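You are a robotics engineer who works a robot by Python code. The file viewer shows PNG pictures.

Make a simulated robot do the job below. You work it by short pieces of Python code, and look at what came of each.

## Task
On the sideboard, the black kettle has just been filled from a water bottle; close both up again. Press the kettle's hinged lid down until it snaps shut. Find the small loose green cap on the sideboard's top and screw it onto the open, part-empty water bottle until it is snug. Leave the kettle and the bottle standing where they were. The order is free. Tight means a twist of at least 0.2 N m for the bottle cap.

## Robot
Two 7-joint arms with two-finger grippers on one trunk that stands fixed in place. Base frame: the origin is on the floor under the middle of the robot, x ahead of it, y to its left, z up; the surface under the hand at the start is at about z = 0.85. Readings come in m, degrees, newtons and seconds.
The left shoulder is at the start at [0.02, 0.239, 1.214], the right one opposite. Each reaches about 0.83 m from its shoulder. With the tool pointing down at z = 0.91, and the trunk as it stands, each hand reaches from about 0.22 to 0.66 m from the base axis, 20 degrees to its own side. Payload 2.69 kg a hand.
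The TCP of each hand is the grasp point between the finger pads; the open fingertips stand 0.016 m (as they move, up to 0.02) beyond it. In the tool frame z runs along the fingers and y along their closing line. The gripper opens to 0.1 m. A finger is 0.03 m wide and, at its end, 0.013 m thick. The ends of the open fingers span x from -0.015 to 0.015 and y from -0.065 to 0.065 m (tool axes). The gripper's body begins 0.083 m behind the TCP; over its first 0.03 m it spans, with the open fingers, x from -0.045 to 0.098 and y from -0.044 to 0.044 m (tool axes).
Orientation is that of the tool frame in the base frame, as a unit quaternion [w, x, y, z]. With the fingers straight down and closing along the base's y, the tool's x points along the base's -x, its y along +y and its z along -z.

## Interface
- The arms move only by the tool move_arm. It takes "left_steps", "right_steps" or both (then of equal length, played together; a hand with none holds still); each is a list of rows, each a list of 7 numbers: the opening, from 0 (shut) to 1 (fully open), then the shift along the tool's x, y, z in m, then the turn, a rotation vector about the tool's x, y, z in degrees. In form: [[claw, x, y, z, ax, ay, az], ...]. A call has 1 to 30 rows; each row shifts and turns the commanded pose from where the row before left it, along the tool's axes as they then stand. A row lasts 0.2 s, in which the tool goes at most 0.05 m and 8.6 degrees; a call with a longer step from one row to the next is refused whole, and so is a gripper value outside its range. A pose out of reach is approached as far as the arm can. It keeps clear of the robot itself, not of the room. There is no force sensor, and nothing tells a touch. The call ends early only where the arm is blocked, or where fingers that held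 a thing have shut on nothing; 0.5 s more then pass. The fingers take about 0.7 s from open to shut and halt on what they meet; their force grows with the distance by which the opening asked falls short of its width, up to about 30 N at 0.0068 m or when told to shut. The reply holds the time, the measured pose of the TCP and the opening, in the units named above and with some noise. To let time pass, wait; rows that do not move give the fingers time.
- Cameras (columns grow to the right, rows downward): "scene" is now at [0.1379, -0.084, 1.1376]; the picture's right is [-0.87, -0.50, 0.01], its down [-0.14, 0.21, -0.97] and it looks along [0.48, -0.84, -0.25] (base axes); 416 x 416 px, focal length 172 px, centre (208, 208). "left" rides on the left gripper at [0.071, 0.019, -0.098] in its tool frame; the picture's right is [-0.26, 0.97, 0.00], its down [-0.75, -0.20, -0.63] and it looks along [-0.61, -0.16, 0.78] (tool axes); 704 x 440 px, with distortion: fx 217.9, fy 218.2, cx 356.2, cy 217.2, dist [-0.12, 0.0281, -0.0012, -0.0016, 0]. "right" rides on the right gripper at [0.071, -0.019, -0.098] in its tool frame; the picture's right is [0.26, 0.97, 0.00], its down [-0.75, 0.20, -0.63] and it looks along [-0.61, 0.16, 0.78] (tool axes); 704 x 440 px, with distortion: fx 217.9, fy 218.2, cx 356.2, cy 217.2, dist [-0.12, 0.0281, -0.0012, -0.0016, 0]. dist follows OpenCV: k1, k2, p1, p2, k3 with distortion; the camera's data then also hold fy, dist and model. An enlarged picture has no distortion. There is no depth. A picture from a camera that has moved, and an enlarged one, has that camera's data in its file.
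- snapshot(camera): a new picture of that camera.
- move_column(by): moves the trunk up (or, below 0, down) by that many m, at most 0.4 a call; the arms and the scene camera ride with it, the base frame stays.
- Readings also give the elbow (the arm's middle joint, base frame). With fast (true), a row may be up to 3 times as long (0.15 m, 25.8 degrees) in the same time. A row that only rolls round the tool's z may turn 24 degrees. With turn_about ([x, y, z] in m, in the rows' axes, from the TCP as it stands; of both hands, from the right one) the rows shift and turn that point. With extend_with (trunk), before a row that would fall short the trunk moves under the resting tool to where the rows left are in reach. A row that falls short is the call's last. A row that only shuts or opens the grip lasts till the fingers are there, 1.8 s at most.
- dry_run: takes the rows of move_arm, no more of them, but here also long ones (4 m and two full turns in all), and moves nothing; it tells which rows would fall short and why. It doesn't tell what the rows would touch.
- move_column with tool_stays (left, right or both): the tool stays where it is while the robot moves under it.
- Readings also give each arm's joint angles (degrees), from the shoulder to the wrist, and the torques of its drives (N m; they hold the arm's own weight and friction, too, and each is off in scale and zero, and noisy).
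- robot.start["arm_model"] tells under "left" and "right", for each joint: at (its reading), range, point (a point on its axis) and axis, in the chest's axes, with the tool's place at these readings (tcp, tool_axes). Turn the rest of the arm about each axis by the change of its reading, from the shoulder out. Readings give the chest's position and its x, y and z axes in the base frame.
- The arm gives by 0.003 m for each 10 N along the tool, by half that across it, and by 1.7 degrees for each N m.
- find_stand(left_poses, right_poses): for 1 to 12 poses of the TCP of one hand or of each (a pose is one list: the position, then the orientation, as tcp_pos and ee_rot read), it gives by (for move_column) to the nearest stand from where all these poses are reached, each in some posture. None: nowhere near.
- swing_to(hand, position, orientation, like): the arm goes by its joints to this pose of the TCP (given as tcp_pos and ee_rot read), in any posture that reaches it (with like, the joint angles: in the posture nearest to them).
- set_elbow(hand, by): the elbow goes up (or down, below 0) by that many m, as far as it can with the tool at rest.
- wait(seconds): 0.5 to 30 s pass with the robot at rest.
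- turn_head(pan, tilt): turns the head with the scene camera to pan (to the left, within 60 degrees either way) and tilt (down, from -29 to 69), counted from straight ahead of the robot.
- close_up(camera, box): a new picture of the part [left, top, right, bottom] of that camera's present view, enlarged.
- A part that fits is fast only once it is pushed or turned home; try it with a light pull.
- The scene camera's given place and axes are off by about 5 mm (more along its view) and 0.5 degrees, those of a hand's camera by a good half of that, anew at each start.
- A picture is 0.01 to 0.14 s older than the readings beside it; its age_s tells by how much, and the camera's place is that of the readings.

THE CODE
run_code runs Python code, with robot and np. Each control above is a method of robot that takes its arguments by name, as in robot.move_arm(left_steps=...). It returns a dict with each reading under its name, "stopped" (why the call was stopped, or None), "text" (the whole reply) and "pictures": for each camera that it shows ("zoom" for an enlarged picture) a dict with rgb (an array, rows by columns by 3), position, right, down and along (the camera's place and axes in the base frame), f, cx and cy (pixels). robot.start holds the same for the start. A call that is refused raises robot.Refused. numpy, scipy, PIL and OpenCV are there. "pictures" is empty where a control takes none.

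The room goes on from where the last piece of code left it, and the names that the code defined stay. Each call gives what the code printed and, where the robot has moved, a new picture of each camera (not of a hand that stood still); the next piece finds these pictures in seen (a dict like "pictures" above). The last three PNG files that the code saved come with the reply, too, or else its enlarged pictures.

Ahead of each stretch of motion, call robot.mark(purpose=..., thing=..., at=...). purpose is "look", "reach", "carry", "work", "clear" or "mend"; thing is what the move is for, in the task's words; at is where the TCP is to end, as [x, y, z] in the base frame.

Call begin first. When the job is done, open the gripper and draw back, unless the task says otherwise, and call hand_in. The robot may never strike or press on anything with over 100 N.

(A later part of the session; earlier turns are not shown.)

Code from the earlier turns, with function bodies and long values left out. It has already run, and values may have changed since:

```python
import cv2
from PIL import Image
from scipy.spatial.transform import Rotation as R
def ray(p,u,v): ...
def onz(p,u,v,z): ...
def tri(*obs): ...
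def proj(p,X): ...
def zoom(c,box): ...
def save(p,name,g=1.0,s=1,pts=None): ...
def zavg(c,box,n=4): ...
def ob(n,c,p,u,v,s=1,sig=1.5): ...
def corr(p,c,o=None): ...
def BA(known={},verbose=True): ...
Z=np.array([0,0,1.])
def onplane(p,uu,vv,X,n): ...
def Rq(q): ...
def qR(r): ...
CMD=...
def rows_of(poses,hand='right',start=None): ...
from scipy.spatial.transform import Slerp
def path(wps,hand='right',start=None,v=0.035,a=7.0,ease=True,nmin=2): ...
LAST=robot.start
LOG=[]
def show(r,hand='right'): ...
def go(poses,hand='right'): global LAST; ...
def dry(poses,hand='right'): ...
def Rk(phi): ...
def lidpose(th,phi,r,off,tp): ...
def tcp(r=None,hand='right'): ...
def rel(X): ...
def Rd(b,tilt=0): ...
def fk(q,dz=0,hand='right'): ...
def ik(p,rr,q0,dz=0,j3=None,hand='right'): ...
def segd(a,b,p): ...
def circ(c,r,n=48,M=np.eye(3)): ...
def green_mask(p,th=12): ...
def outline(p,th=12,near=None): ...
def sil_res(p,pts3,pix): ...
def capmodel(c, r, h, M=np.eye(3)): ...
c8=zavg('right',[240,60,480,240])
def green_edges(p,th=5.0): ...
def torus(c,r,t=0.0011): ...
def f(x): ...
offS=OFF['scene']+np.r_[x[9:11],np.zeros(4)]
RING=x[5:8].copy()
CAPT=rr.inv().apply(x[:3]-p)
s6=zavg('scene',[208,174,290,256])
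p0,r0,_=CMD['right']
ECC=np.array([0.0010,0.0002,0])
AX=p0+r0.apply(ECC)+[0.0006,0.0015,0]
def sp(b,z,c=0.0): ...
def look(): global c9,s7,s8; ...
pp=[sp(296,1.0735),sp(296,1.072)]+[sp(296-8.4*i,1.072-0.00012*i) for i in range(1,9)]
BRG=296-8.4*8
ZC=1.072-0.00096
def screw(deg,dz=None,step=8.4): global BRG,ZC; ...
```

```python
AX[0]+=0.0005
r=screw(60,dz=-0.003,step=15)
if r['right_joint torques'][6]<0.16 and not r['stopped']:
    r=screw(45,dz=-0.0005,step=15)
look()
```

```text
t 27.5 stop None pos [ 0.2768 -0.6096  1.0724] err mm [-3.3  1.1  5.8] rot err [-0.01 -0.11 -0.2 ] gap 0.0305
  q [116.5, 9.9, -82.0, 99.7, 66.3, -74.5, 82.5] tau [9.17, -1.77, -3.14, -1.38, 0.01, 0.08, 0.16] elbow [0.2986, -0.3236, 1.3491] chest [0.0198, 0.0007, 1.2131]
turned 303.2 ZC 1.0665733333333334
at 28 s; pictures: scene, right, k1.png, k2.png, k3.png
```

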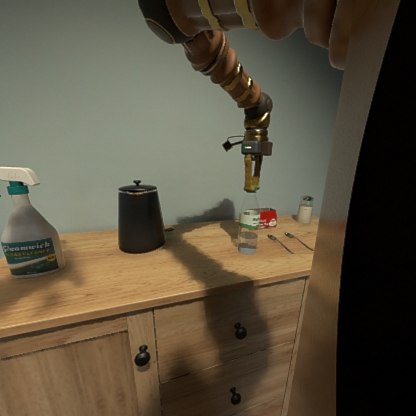

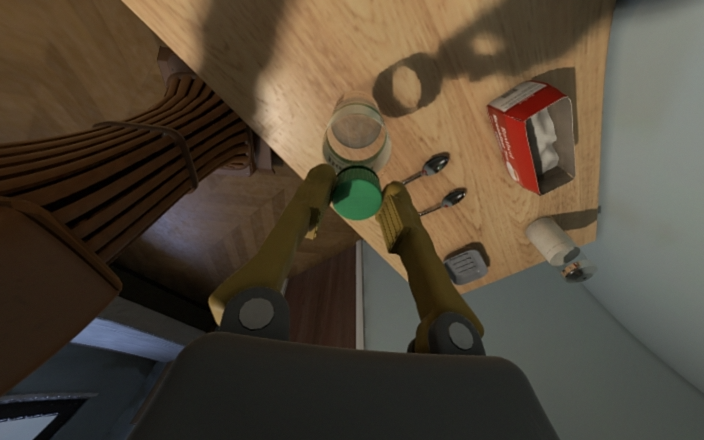

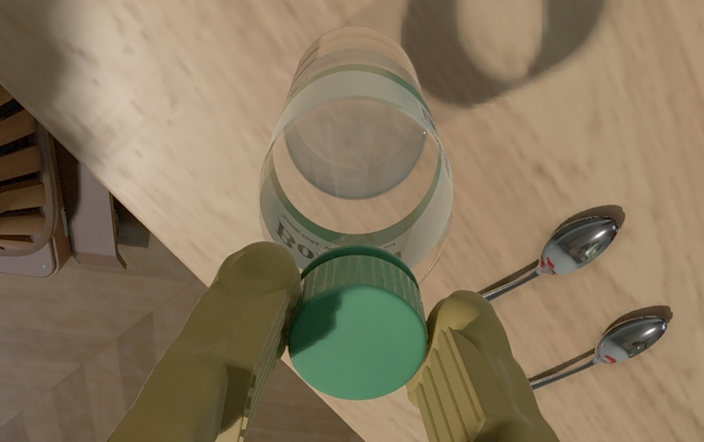

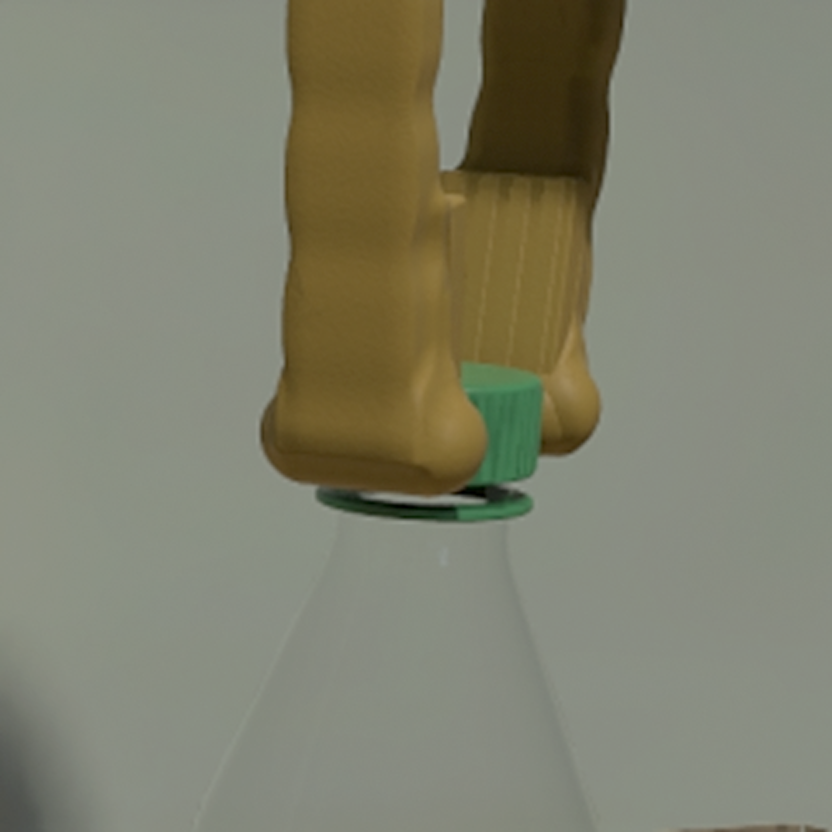

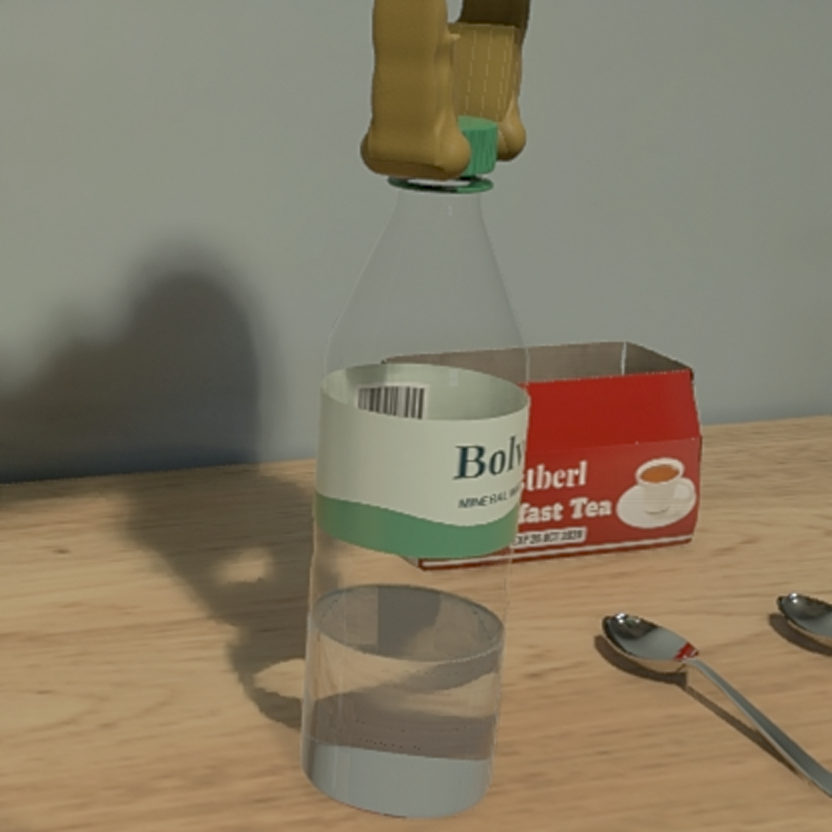

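```python
def label_profile(pic,ax,off):
    pc=corr(pic,'scene',off); vb=np.degrees(np.arctan2(*(pc['position'][:2]-ax[:2])[::-1]))
    a=np.radians(vb+np.arange(-180,180,0.5)); zz=np.arange(0.990,0.935,-0.00025)
    A,ZZ=np.meshgrid(a,zz); X=np.stack([ax[0]+.0312*np.cos(A),ax[1]+.0312*np.sin(A),ZZ],-1)
    uv=proj(pc,X.reshape(-1,3)).reshape(*A.shape,2).astype(np.float32)
    return cv2.remap(np.asarray(pic['rgb']),uv[...,0],uv[...,1],cv2.INTER_LINEAR)
def unwrap_hand(pic,r,ax=None):
    pc=corr(pic,'right'); p,rr=tcp(r)
    # axis from the camera's own pose: fixed in the tool
    if ax is None: ax=p+rr.apply(CAPT)
    a=np.radians(np.arange(0,360,0.25)); zz=np.arange(0.990,0.935,-0.00025)
    A,ZZ=np.meshgrid(a,zz); X=np.stack([ax[0]+.0312*np.cos(A),ax[1]+.0312*np.sin(A),ZZ],-1)
    uv=proj(pc,X.reshape(-1,3)).reshape(*A.shape,2).astype(np.float32)
    return cv2.remap(np.asarray(pic['rgb']),uv[...,0],uv[...,1],cv2.INTER_LINEAR)
h1=zavg('right',[290,88,425,222],3); r1=LAST; s8a=s8
U0=unwrap_hand(c8,None,RING); U1=unwrap_hand(h1,r1)
Image.fromarray(np.vstack([U0,U1])).save('k1.png')
V0=label_profile(s6,RING,offS); V1=label_profile(s8,RING,offS)
Image.fromarray(cv2.resize(np.vstack([V0,V1]),None,fx=2,fy=2)).save('k2.png')
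save(h1,'k3.png',.6,2)
def taus(n=3):
    T=np.array([robot.wait(seconds=0.5)['right_joint torques'] for i in range(n)]); print(T[:,6],T.mean(0)); return T
T1=taus()
```

```text
[0.17 0.11 0.03] [ 9.8767 -1.8033 -3.0967 -1.0867 -0.0167  0.1767  0.1033]
at 29 s; pictures: scene, k1.png, k2.png, k3.png
```

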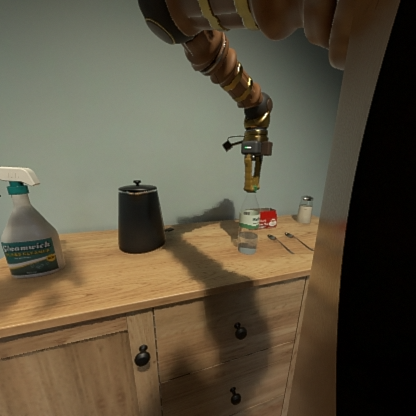

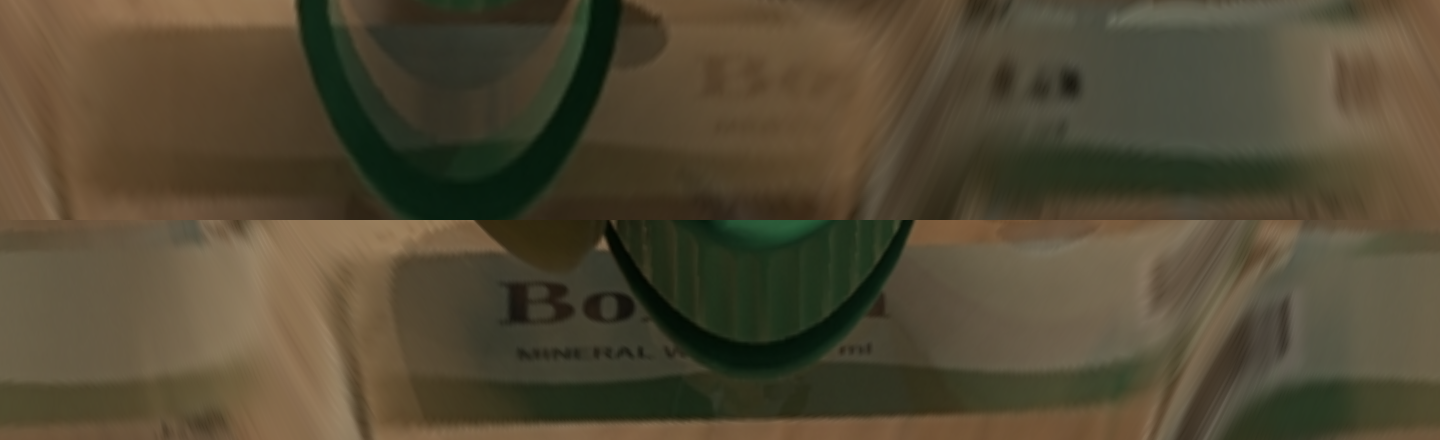

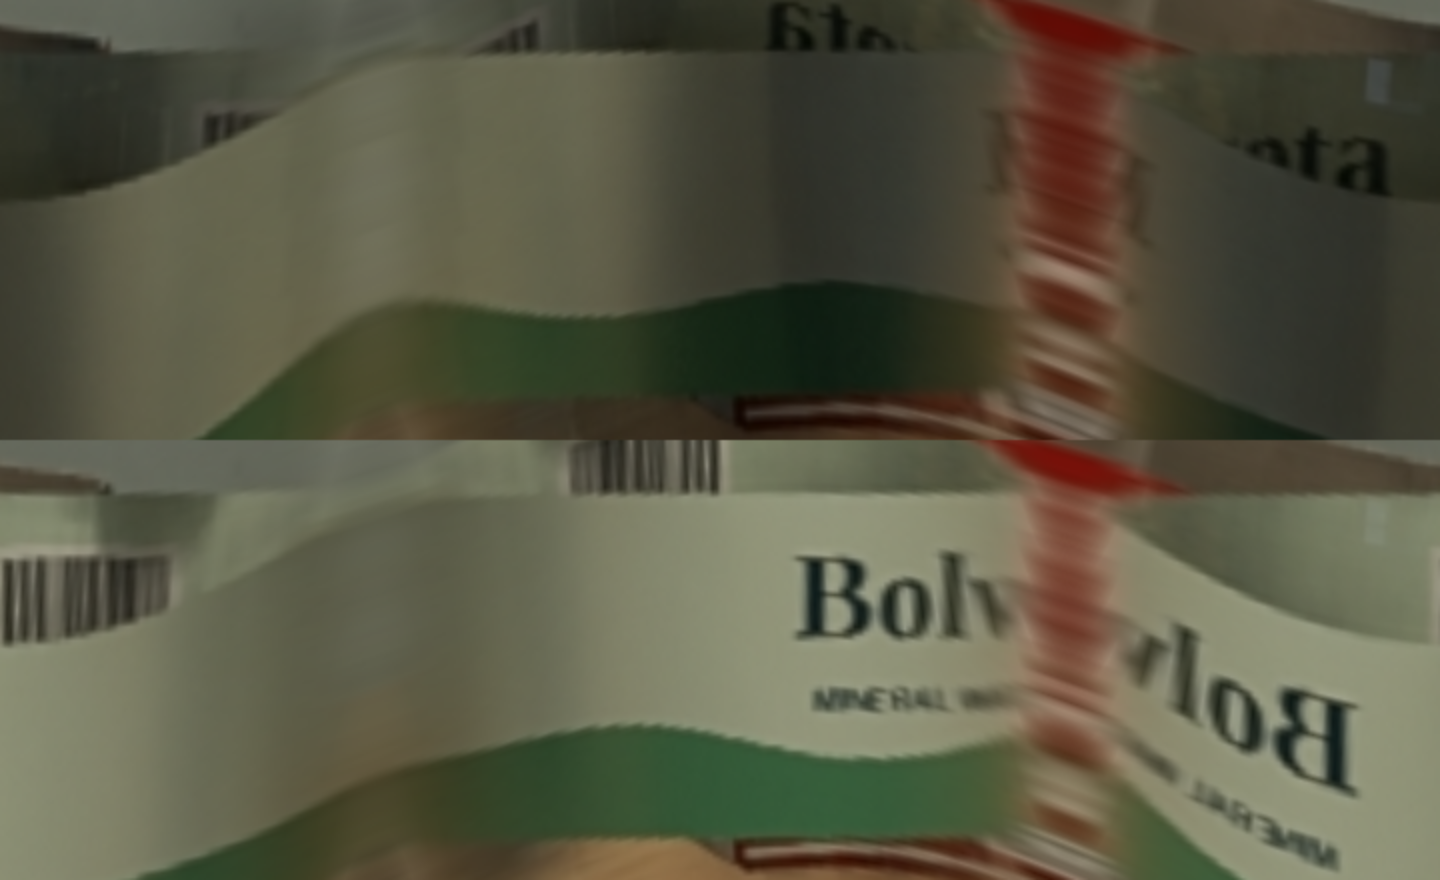

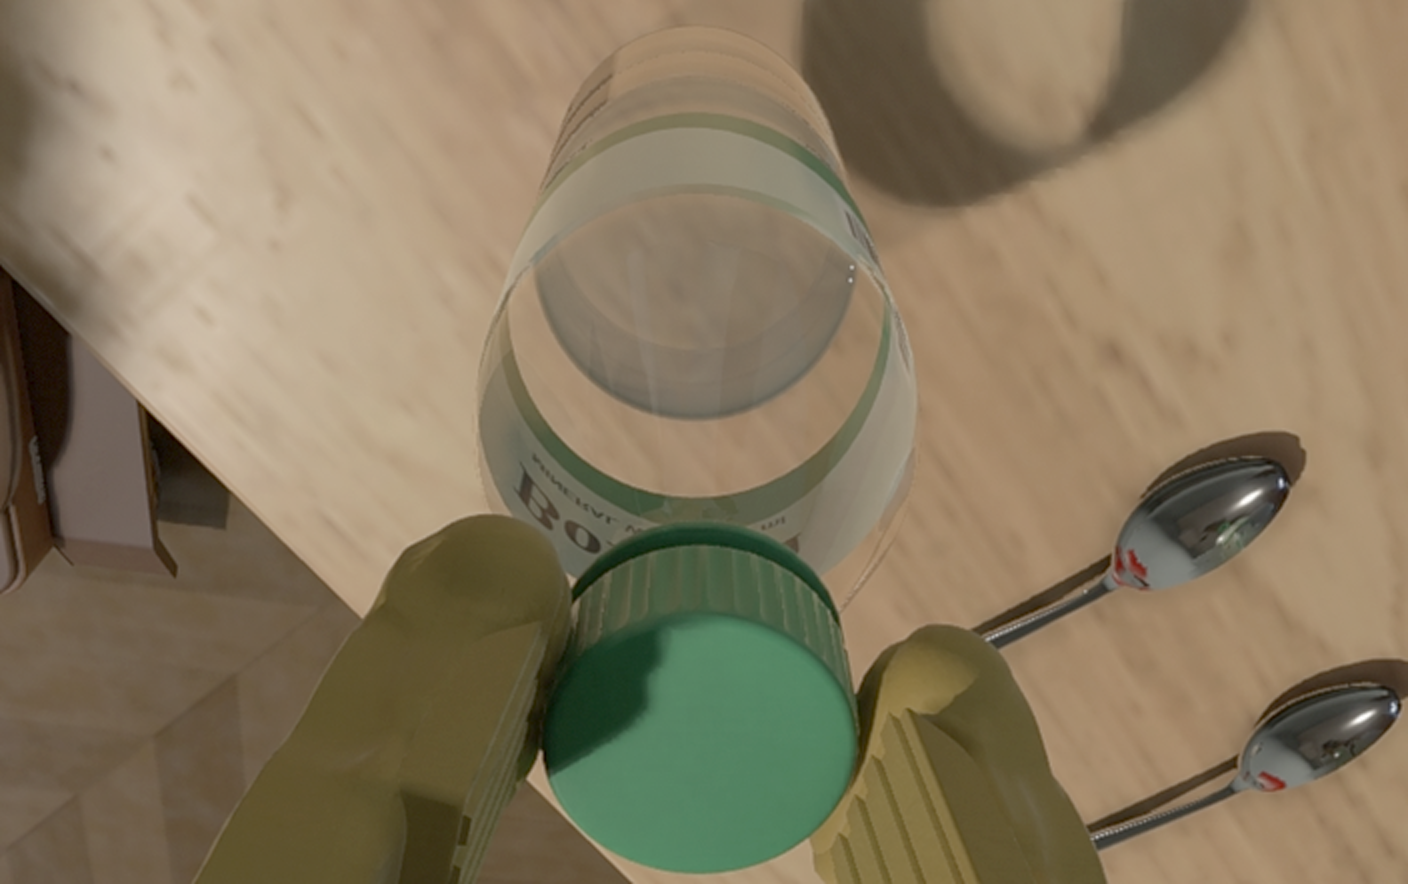

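```python
def Rl(b,pitch):
    b=np.radians(b);f=np.radians(pitch); d=np.array([np.cos(b),np.sin(b),0])
    z=d*np.cos(f)-Z*np.sin(f); x=-d*np.sin(f)-Z*np.cos(f)
    return R.from_matrix(np.stack([x,np.cross(z,x),z],1))
pc=corr(seen['right'],'right') if 'right' in seen else None
pr_=corr(robot.snapshot(camera='right')['pictures']['right'],'right')
E1=onz(pr_,160,42,.849);E2=onz(pr_,380,250,.849); ne=np.cross(Z,E2-E1); ne/=np.linalg.norm(ne); print(E1,E2,ne,(RING-E1)@ne)
def plan(M,b,pitch,zg=0.978,lift=0.016):
    RL=Rl(b,pitch); g=np.r_[M,zg]; zl=RL.apply([0,0,1]); g=g+zl*0.006
    pl0,rl0,_=CMD['left']; sl=Slerp([0,1],R.concatenate([rl0,RL]))
    pre=g-zl*0.085
    L=path([((pl0+pre)/2-zl*0.035,sl(0.55),1.0),(pre,RL,1.0),(g,RL,1.0)],'left',v=0.032,a=7)
    zr=1.0717+lift; dM=np.r_[M-RING[:2],0]
    a=sp(BRG,zr); bb=sp(BRG+49.5,zr)
    Rr=path([(bb[0]+dM,bb[1],0)],start=a,v=0.028,a=6)
    return L,a,Rr
for M,b,pt in [((.35,-.44),-68,20),((.38,-.41),-68,20),((.42,-.38),-65,20),((.42,-.38),-75,20)]:
    L,a,Rr=plan(np.array(M),b,pt); Rr=[a]+Rr; n=len(L); print(M,b,(np.r_[M,0]-E1)@ne,n,len(Rr)); Rr=Rr+[Rr[-1]]*(n-len(Rr))
    print(robot.dry_run(left_steps=rows_of(L,'left'),right_steps=rows_of(Rr))['text'])
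```

```text
[ 0.3375 -0.3556  0.849 ] [ 0.0053 -0.6994  0.849 ] [ 0.7192 -0.6948  0.    ] 0.1351708799887769
(0.35, -0.44) -68 0.0676443340161004 19 11
left hand would fall short: row 15, 16, 17, 18, 19 (row 15: joint 5 at its end (1 is at the shoulder); short by 0.021 m and 4.0 degrees; no clear posture reaches the last pose from here; with extend_with the robot looks for a place from which the rows are in reach)
(0.38, -0.41) -68 0.06837684411465472 19 11
left hand would fall short: row 16, 17, 18, 19 (row 16: joint 5 at its end (1 is at the shoulder); short by 0.029 m and 2.0 degrees; no clear posture reaches the last pose from here; with extend_with the robot looks for a place from which the rows are in reach)
(0.42, -0.38) -65 0.07630145303787902 19 13
left hand would fall short: row 17, 18, 19 (row 17: the arm would meet the robot's body; short by 0.022 m and 0.0 degrees; no clear posture reaches the last pose from here; with extend_with the robot looks for a place from which the rows are in reach)
(0.42, -0.38) -75 0.07630145303787902 19 13
left hand would fall short: row 18, 19 (row 18: the arm would meet the robot's body; short by 0.009 m and 0.0 degrees; no clear posture reaches the last pose from here; with extend_with the robot looks for a place from which the rows are in reach)
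at 29 s; pictures: scene
```

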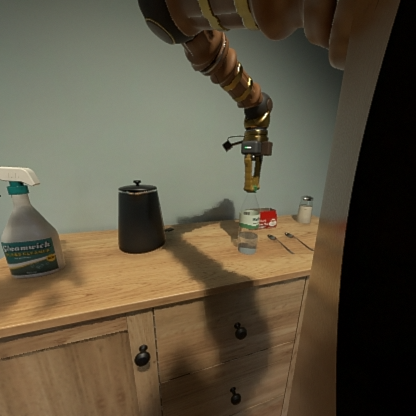

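```python
import time
t0=time.time()
for M in [(.40,-.39),(.43,-.35),(.46,-.32),(.49,-.29)]:
  for b in (-65,-80):
    for pt,lift in ((15,.016),(35,.016),(15,.10)):
        L,a,Rr=plan(np.array(M),b,pt,zg=0.962+lift,lift=lift)
        print(M,b,pt,lift,len(L),robot.dry_run(left_steps=rows_of(L,'left'))['text'][:210])
print(time.time()-t0)
```

```text
(0.4, -0.39) -65 15 0.016 19 left hand would fall short: row 14, 15, 16 (row 14: joint 5 at its end (1 is at the shoulder); short by 0.03 m and 6.0 degrees; no clear posture reaches the last pose from here; with extend_with the robot looks
(0.4, -0.39) -65 35 0.016 18 left hand would fall short: row 15, 16, 17, 18 (row 15: the arm would meet the robot's body; short by 0.009 m and 1.0 degrees; no clear posture reaches the last pose from here; with extend_with the robot looks 
(0.4, -0.39) -65 15 0.1 18 left hand would fall short: row 14, 15, 17 (row 14: joint 5 at its end (1 is at the shoulder); short by 0.007 m and 1.0 degrees; no clear posture reaches the last pose from here; with extend_with the robot look
(0.4, -0.39) -80 15 0.016 20 left hand would fall short: row 19, 20 (row 19: the arm would meet the robot's body; short by 0.013 m and 0.0 degrees; no clear posture reaches the last pose from here; with extend_with the robot looks for a pl
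(0.4, -0.39) -80 35 0.016 19 left hand would fall short: row 17, 18, 19 (row 17: the arm would meet the robot's body; short by 0.021 m and 0.0 degrees; no clear posture reaches the last pose from here; with extend_with the robot looks for 
(0.4, -0.39) -80 15 0.1 20 left hand would fall short: row 20 (row 20: the arm would meet the robot's body; short by 0.012 m and 0.0 degrees; no clear posture reaches the last pose from here; with extend_with the robot looks for a place 
(0.43, -0.35) -65 15 0.016 19 left hand would fall short: row 14, 17, 18, 19 (row 14: joint 5 at its end (1 is at the shoulder); short by 0.01 m and 2.0 degrees; the last pose is in reach with the trunk moved by -0.05 m; with extend_with th
(0.43, -0.35) -65 35 0.016 18 left hand would fall short: row 17, 18 (row 17: the arm would meet the robot's body; short by 0.012 m and 0.0 degrees; no clear posture reaches the last pose from here; with extend_with the robot looks for a pl
(0.43, -0.35) -65 15 0.1 18 every row is in reach
(0.43, -0.35) -80 15 0.016 20 every row is in reach
(0.43, -0.35) -80 35 0.016 18 left hand would fall short: row 18 (row 18: the arm would meet the robot's body; short by 0.011 m and 0.0 degrees; no clear posture reaches the last pose from here; it does with the tool turned by [-9.0, -8.0, 
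(0.43, -0.35) -80 15 0.1 20 every row is in reach
(0.46, -0.32) -65 15 0.016 18 every row is in reach
(0.46, -0.32) -65 35 0.016 17 every row is in reach
(0.46, -0.32) -65 15 0.1 18 every row is in reach
(0.46, -0.32) -80 15 0.016 20 every row is in reach
(0.46, -0.32) -80 35 0.016 18 every row is in reach
(0.46, -0.32) -80 15 0.1 20 every row is in reach
(0.49, -0.29) -65 15 0.016 18 every row is in reach
(0.49, -0.29) -65 35 0.016 17 every row is in reach
(0.49, -0.29) -65 15 0.1 18 every row is in reach
(0.49, -0.29) -80 15 0.016 20 every row is in reach
(0.49, -0.29) -80 35 0.016 18 every row is in reach
(0.49, -0.29) -80 15 0.1 20 every row is in reach
12.73220181465149
at 29 s; pictures: scene
```

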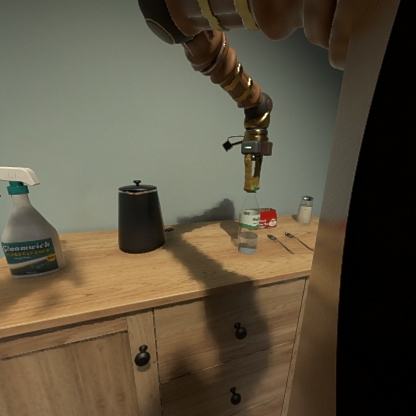

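```python
def plan(M,b,pitch,lift=0.025,back=49.5):
    zg=0.962+lift
    RL=Rl(b,pitch); g=np.r_[M,zg]; zl=RL.apply([0,0,1]); g=g+zl*0.006
    pl0,rl0,_=CMD['left']; sl=Slerp([0,1],R.concatenate([rl0,RL]))
    pre=g-zl*0.085
    L=path([((pl0+pre)/2-zl*0.035,sl(0.55),1.0),(pre,RL,1.0),(g,RL,1.0)],'left',v=0.034,a=7.8)
    zr=1.0717+lift; dM=np.r_[M-RING[:2],0]
    a=sp(BRG,1.0717+0.012); bb=sp(BRG+back,zr)
    Rr=path([(bb[0]+dM,bb[1],0)],start=a,v=0.028,a=7)
    return L,a,Rr
for M,b,pt,back in [((.435,-.345),-78,17,50),((.445,-.335),-78,18,50),((.445,-.335),-78,18,80),((.46,-.32),-72,20,80)]:
    L,a,Rr=plan(np.array(M),b,pt,back=back); n=len(L); print(M,b,(np.r_[M,0]-E1)@ne,n,len(Rr)); Rr=Rr+[Rr[-1]]*(n-len(Rr))
    e=Rr[-1]; tw=[(e[0],e[1]*R.from_rotvec([0,0,np.radians(20*i)]),0) for i in range(1,8)]
    print(robot.dry_run(left_steps=rows_of([CMD['left']]+L+[L[-1]]*7,'left'),right_steps=rows_of([a]+Rr+tw))['text'])
```

```text
(0.435, -0.345) -78 0.0627718505035191 18 13
right hand would fall short: row 24, 25, 26 (row 24: the arm would meet the robot's body; short by 0.0 m and 16.0 degrees; another posture of the arm reaches the last pose; with extend_with the robot looks for a place from which the rows are in reach)
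(0.445, -0.335) -78 0.06301602053637059 18 13
right hand would fall short: row 24, 25, 26 (row 24: the arm would meet the robot's body; short by 0.0 m and 19.0 degrees; another posture of the arm reaches the last pose; with extend_with the robot looks for a place from which the rows are in reach)
(0.445, -0.335) -78 0.06301602053637059 18 13
right hand would fall short: row 25, 26 (row 25: the arm would meet the robot's body; short by 0.0 m and 9.0 degrees; another posture of the arm reaches the last pose; with extend_with the robot looks for a place from which the rows are in reach)
(0.46, -0.32) -72 0.06338227558564777 17 14
right hand would fall short: row 24, 25 (row 24: the arm would meet the robot's body; short by 0.0 m and 14.0 degrees; another posture of the arm reaches the last pose; with extend_with the robot looks for a place from which the rows are in reach)
at 29 s; pictures: scene
```

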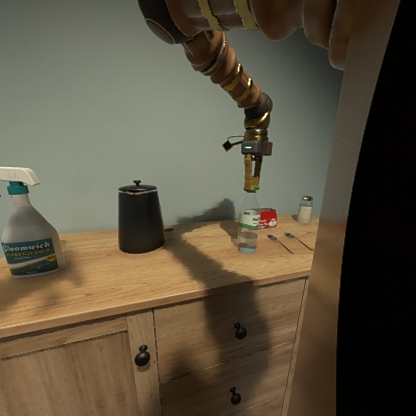

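```python
M=np.array([.44,-.34])
L,a,Rr=plan(M,-78,17,back=70)
robot.mark(purpose='carry',thing='water bottle',at=Rr[-1][0].tolist())
r=go([sp(BRG,1.071),sp(BRG,1.077),a])
look()
```

```text
t 30.4 stop None pos [ 0.2761 -0.6115  1.0837] err mm [-4.  -0.8  0. ] rot err [-0.01 -0.11  0.14] gap 0.0305
  q [117.7, 9.6, -83.1, 99.2, 64.8, -75.5, 83.5] tau [13.97, -5.08, -7.35, -2.92, -0.08, -0.11, 0.03] elbow [0.2971, -0.3217, 1.3544] chest [0.0216, -0.0, 1.2148]
at 30 s; pictures: scene, right, k1.png, k2.png, k3.png
```

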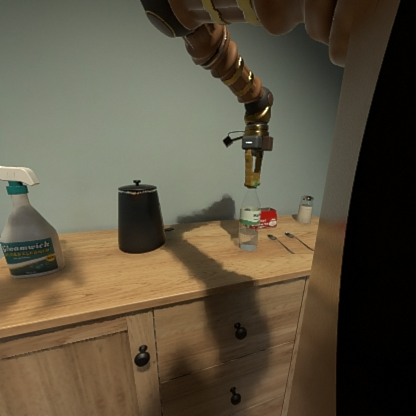

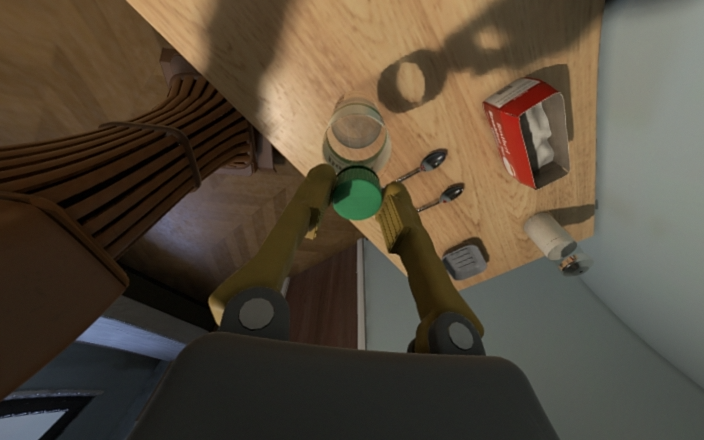

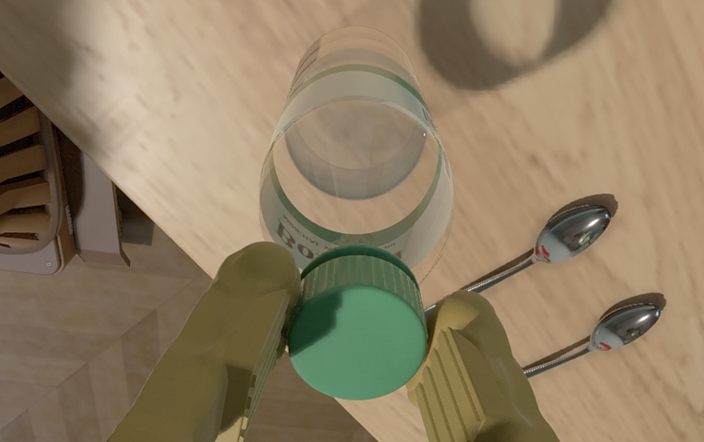

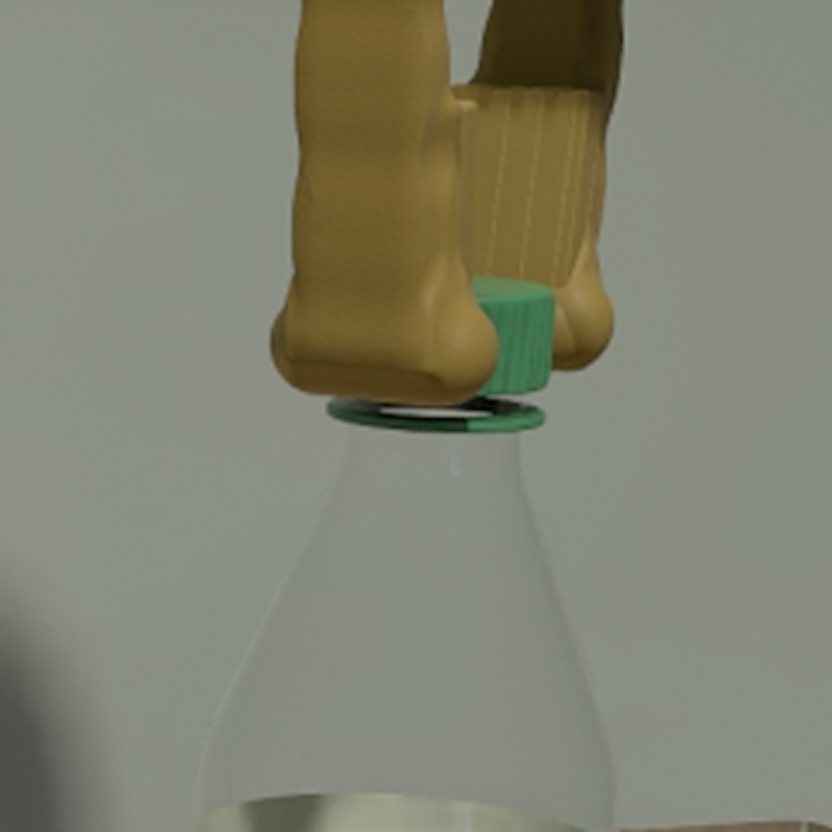

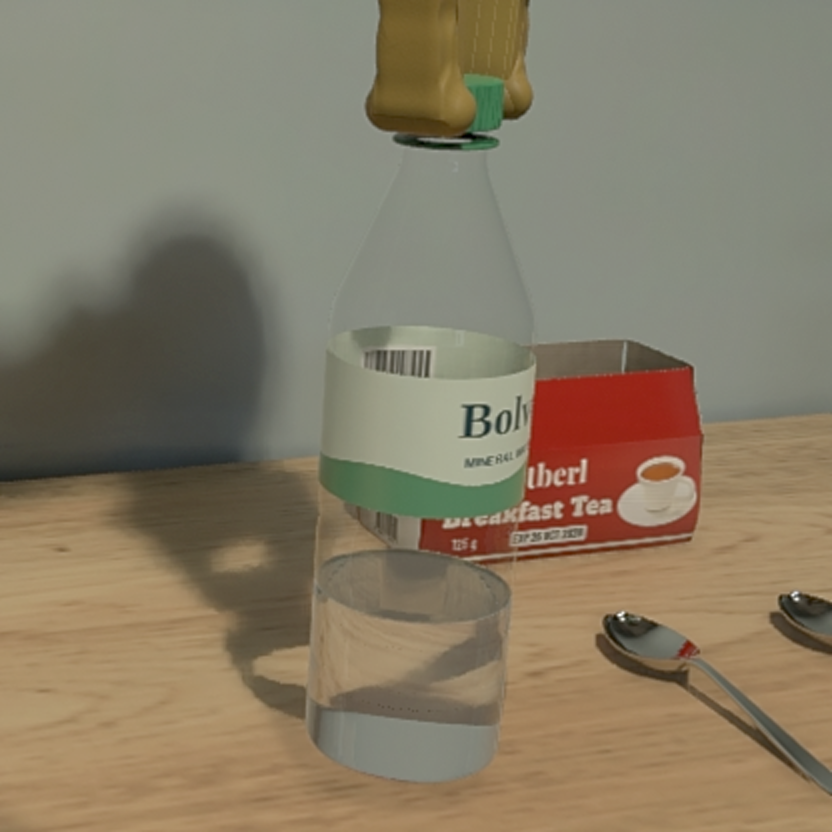

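```python
def go2(L,Rr):
    global LAST
    n=max(len(L),len(Rr)); L=L+[L[-1]]*(n-len(L)); Rr=Rr+[Rr[-1]]*(n-len(Rr))
    r=robot.move_arm(left_steps=rows_of(L,'left'),right_steps=rows_of(Rr)); CMD['left']=L[-1]; CMD['right']=Rr[-1]; LAST=r; LOG.append((CMD['right'],r))
    show(r,'left'); show(r,'right')
    if r['stopped']: print(r['text'])
    return r
n=len(L); t=robot.dry_run(left_steps=rows_of(L,'left'),right_steps=rows_of(Rr+[Rr[-1]]*(n-len(Rr))))['text']; print(t)
AX0=AX.copy(); BRG0=BRG
if t.startswith('every'):
    r=go2(L,Rr); BRG+=70; ZC=Rr[-1][0][2]; AX=AX+np.r_[M-RING[:2],0]
```

```text
every row is in reach
t 37.1 stop None pos [ 0.4389 -0.3444  0.9858] err mm [-2.3  1.2  0.6] rot err [0.08 0.27 0.15] gap 0.1
  q [74.9, -14.9, 77.4, 64.2, -151.6, -5.0, 51.8] tau [14.03, -3.0, 8.44, 0.34, -0.05, 0.84, 0.23] elbow [0.3123, 0.1287, 1.1268] chest [0.0217, 0.0001, 1.2146]
t 37.1 stop None pos [ 0.4398 -0.3397  1.0947] err mm [-2.7  0.4 -2. ] rot err [ 0.16 -0.04  0.22] gap 0.0305
  q [148.6, -9.1, -26.6, 106.0, 27.6, -50.8, 80.2] tau [15.34, -1.0, -2.89, -4.8, -0.12, -0.01, -0.02] elbow [0.2138, -0.2028, 1.4721] chest [0.0217, 0.0001, 1.2146]
at 37 s; pictures: scene, right, left
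```

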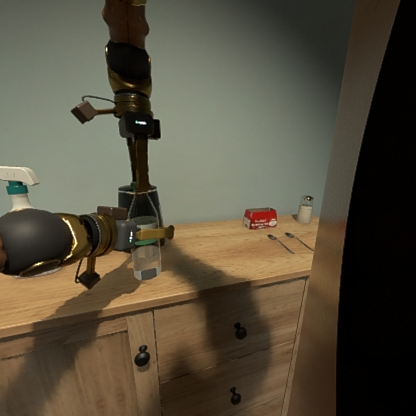

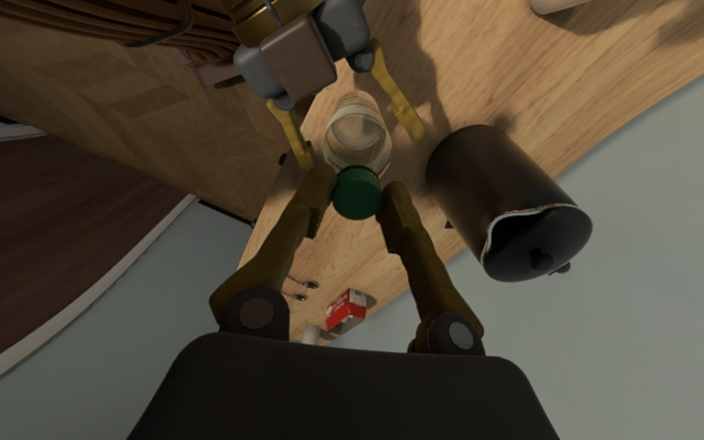

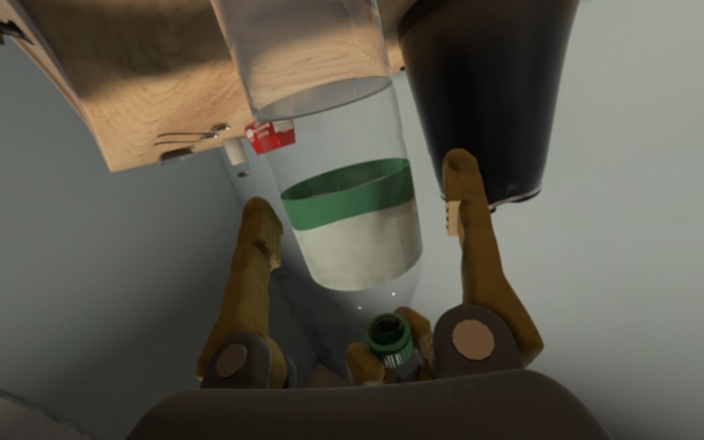

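```python
p,rr=tcp(); pl,rl=tcp(hand='left'); ax=p+rr.apply([.001,.0002,0.11]); print('bottle in left tool',rl.inv().apply(ax-pl))
l1=zavg('left',[190,110,550,336],2); h2=zavg('right',[290,88,425,222],3); r2=LAST; s9=zavg('scene',[95,170,210,285],3)
pts=np.vstack([circ(np.r_[ax[:2],z],.0312) for z in (.9835+.023,.9405+.023)])
save(corr(l1,'left'),'k1.png',.7,2,pts); save(h2,'k2.png',.6,2); save(s9,'k3.png',.6,2)
```

```text
bottle in left tool [ 0.0026  0.0024 -0.0046]
at 37 s; pictures: k1.png, k2.png, k3.png
```

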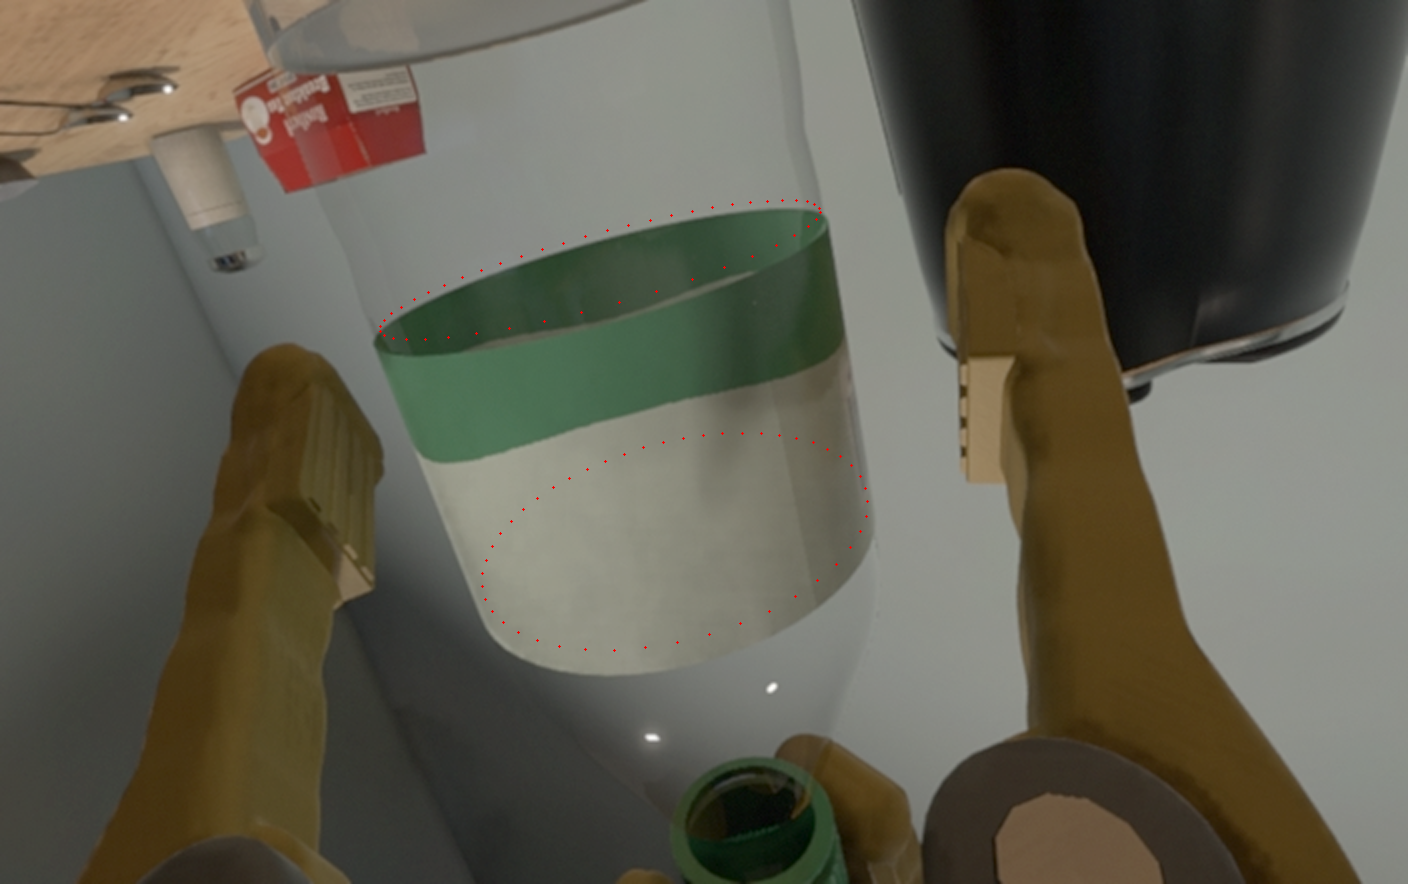

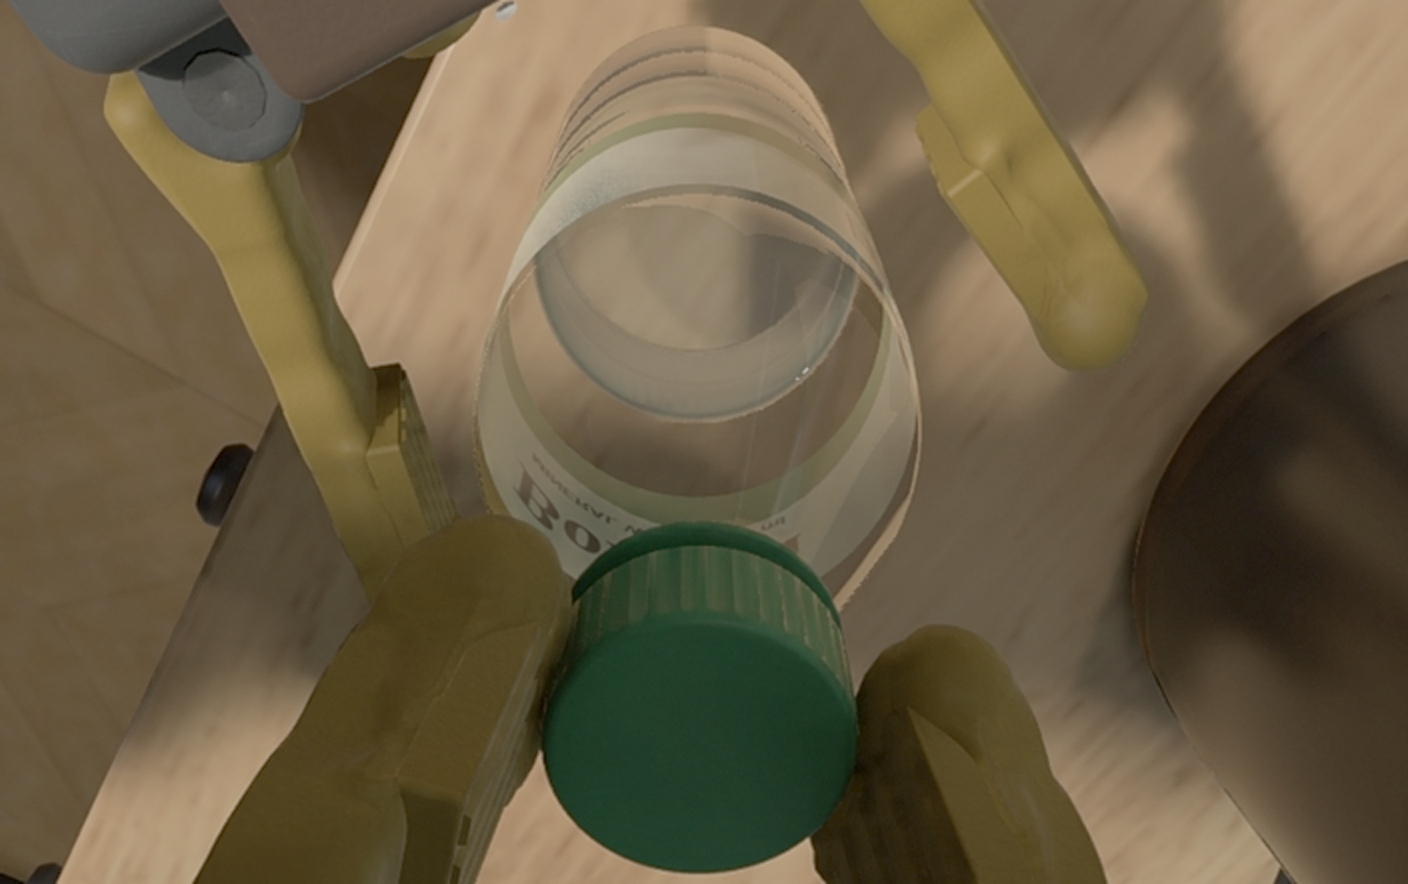

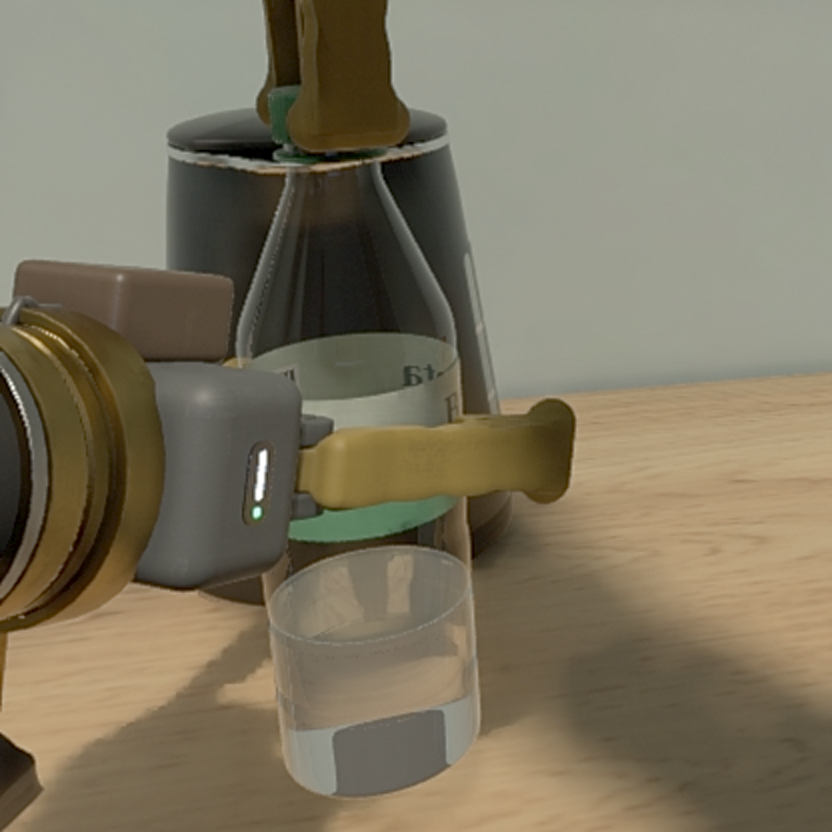

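```python
pl0,rl0,_=CMD['left']; pl1=pl0+rl0.apply([0,0.0024,0])
robot.mark(purpose='reach',thing='water bottle',at=pl1.tolist())
r=go([((pl0+pl1)/2,rl0,0.82),(pl1,rl0,0.68),(pl1,rl0,0.565)],'left'); show(r,'right'); rG=r
if 0.055<r['left_finger_gap']<0.07:
    robot.mark(purpose='work',thing='green cap',at=CMD['right'][0].tolist())
    r=screw(20,step=7); show(r,'left')
def look2():
    global h3,s10,l2
    h3=zavg('right',[290,88,425,222],3); s10=zavg('scene',[95,170,210,285],3); l2=zavg('left',[190,110,550,400],2)
    save(l2,'k1.png',.7,1); save(h3,'k2.png',.6,2); save(s10,'k3.png',.6,2)
look2()
```

```text
t 38.4 stop None pos [ 0.4424 -0.3443  0.9826] err mm [-1.1  0.8 -2.6] rot err [ 0.12 -0.03  0.3 ] gap 0.0586
  q [74.9, -15.0, 77.3, 63.6, -151.4, -4.4, 51.5] tau [13.6, -1.3, 8.88, -0.03, -0.21, 0.39, 0.2] elbow [0.312, 0.1269, 1.129] chest [0.0217, 0.0001, 1.2146]
t 38.4 stop None pos [ 0.4403 -0.3395  1.0949] err mm [-2.2  0.6 -1.8] rot err [-0.16  0.04  0.13] gap 0.0305
  q [148.7, -9.1, -26.5, 106.2, 27.7, -50.5, 80.1] tau [14.95, -0.27, -2.76, -3.69, -0.35, -0.27, -0.05] elbow [0.2082, -0.2015, 1.4746] chest [0.0217, 0.0001, 1.2146]
t 39.6 stop None pos [ 0.4403 -0.3392  1.0946] err mm [-2.   0.6 -1.9] rot err [-0.06 -0.15 -0.38] gap 0.0305
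  q [146.7, -12.8, -30.2, 106.1, 33.5, -52.8, 95.0] tau [14.21, -0.73, -3.82, -4.44, 0.12, -0.22, 0.33] elbow [0.2146, -0.1829, 1.4659] chest [0.0218, -0.0, 1.2146]
turned 253.2 ZC 1.0965333333333334
t 39.6 stop None pos [ 0.4427 -0.3443  0.9825] err mm [-0.8  0.8 -2.7] rot err [0.84 0.13 0.07] gap 0.0579
  q [75.9, -15.2, 76.0, 63.0, -150.4, -3.0, 52.4] tau [14.88, -2.93, 9.47, 0.03, 0.12, 0.85, 0.34] elbow [0.3115, 0.1283, 1.1341] chest [0.0218, -0.0, 1.2146]
at 40 s; pictures: scene, right, left, k1.png, k2.png, k3.png
```

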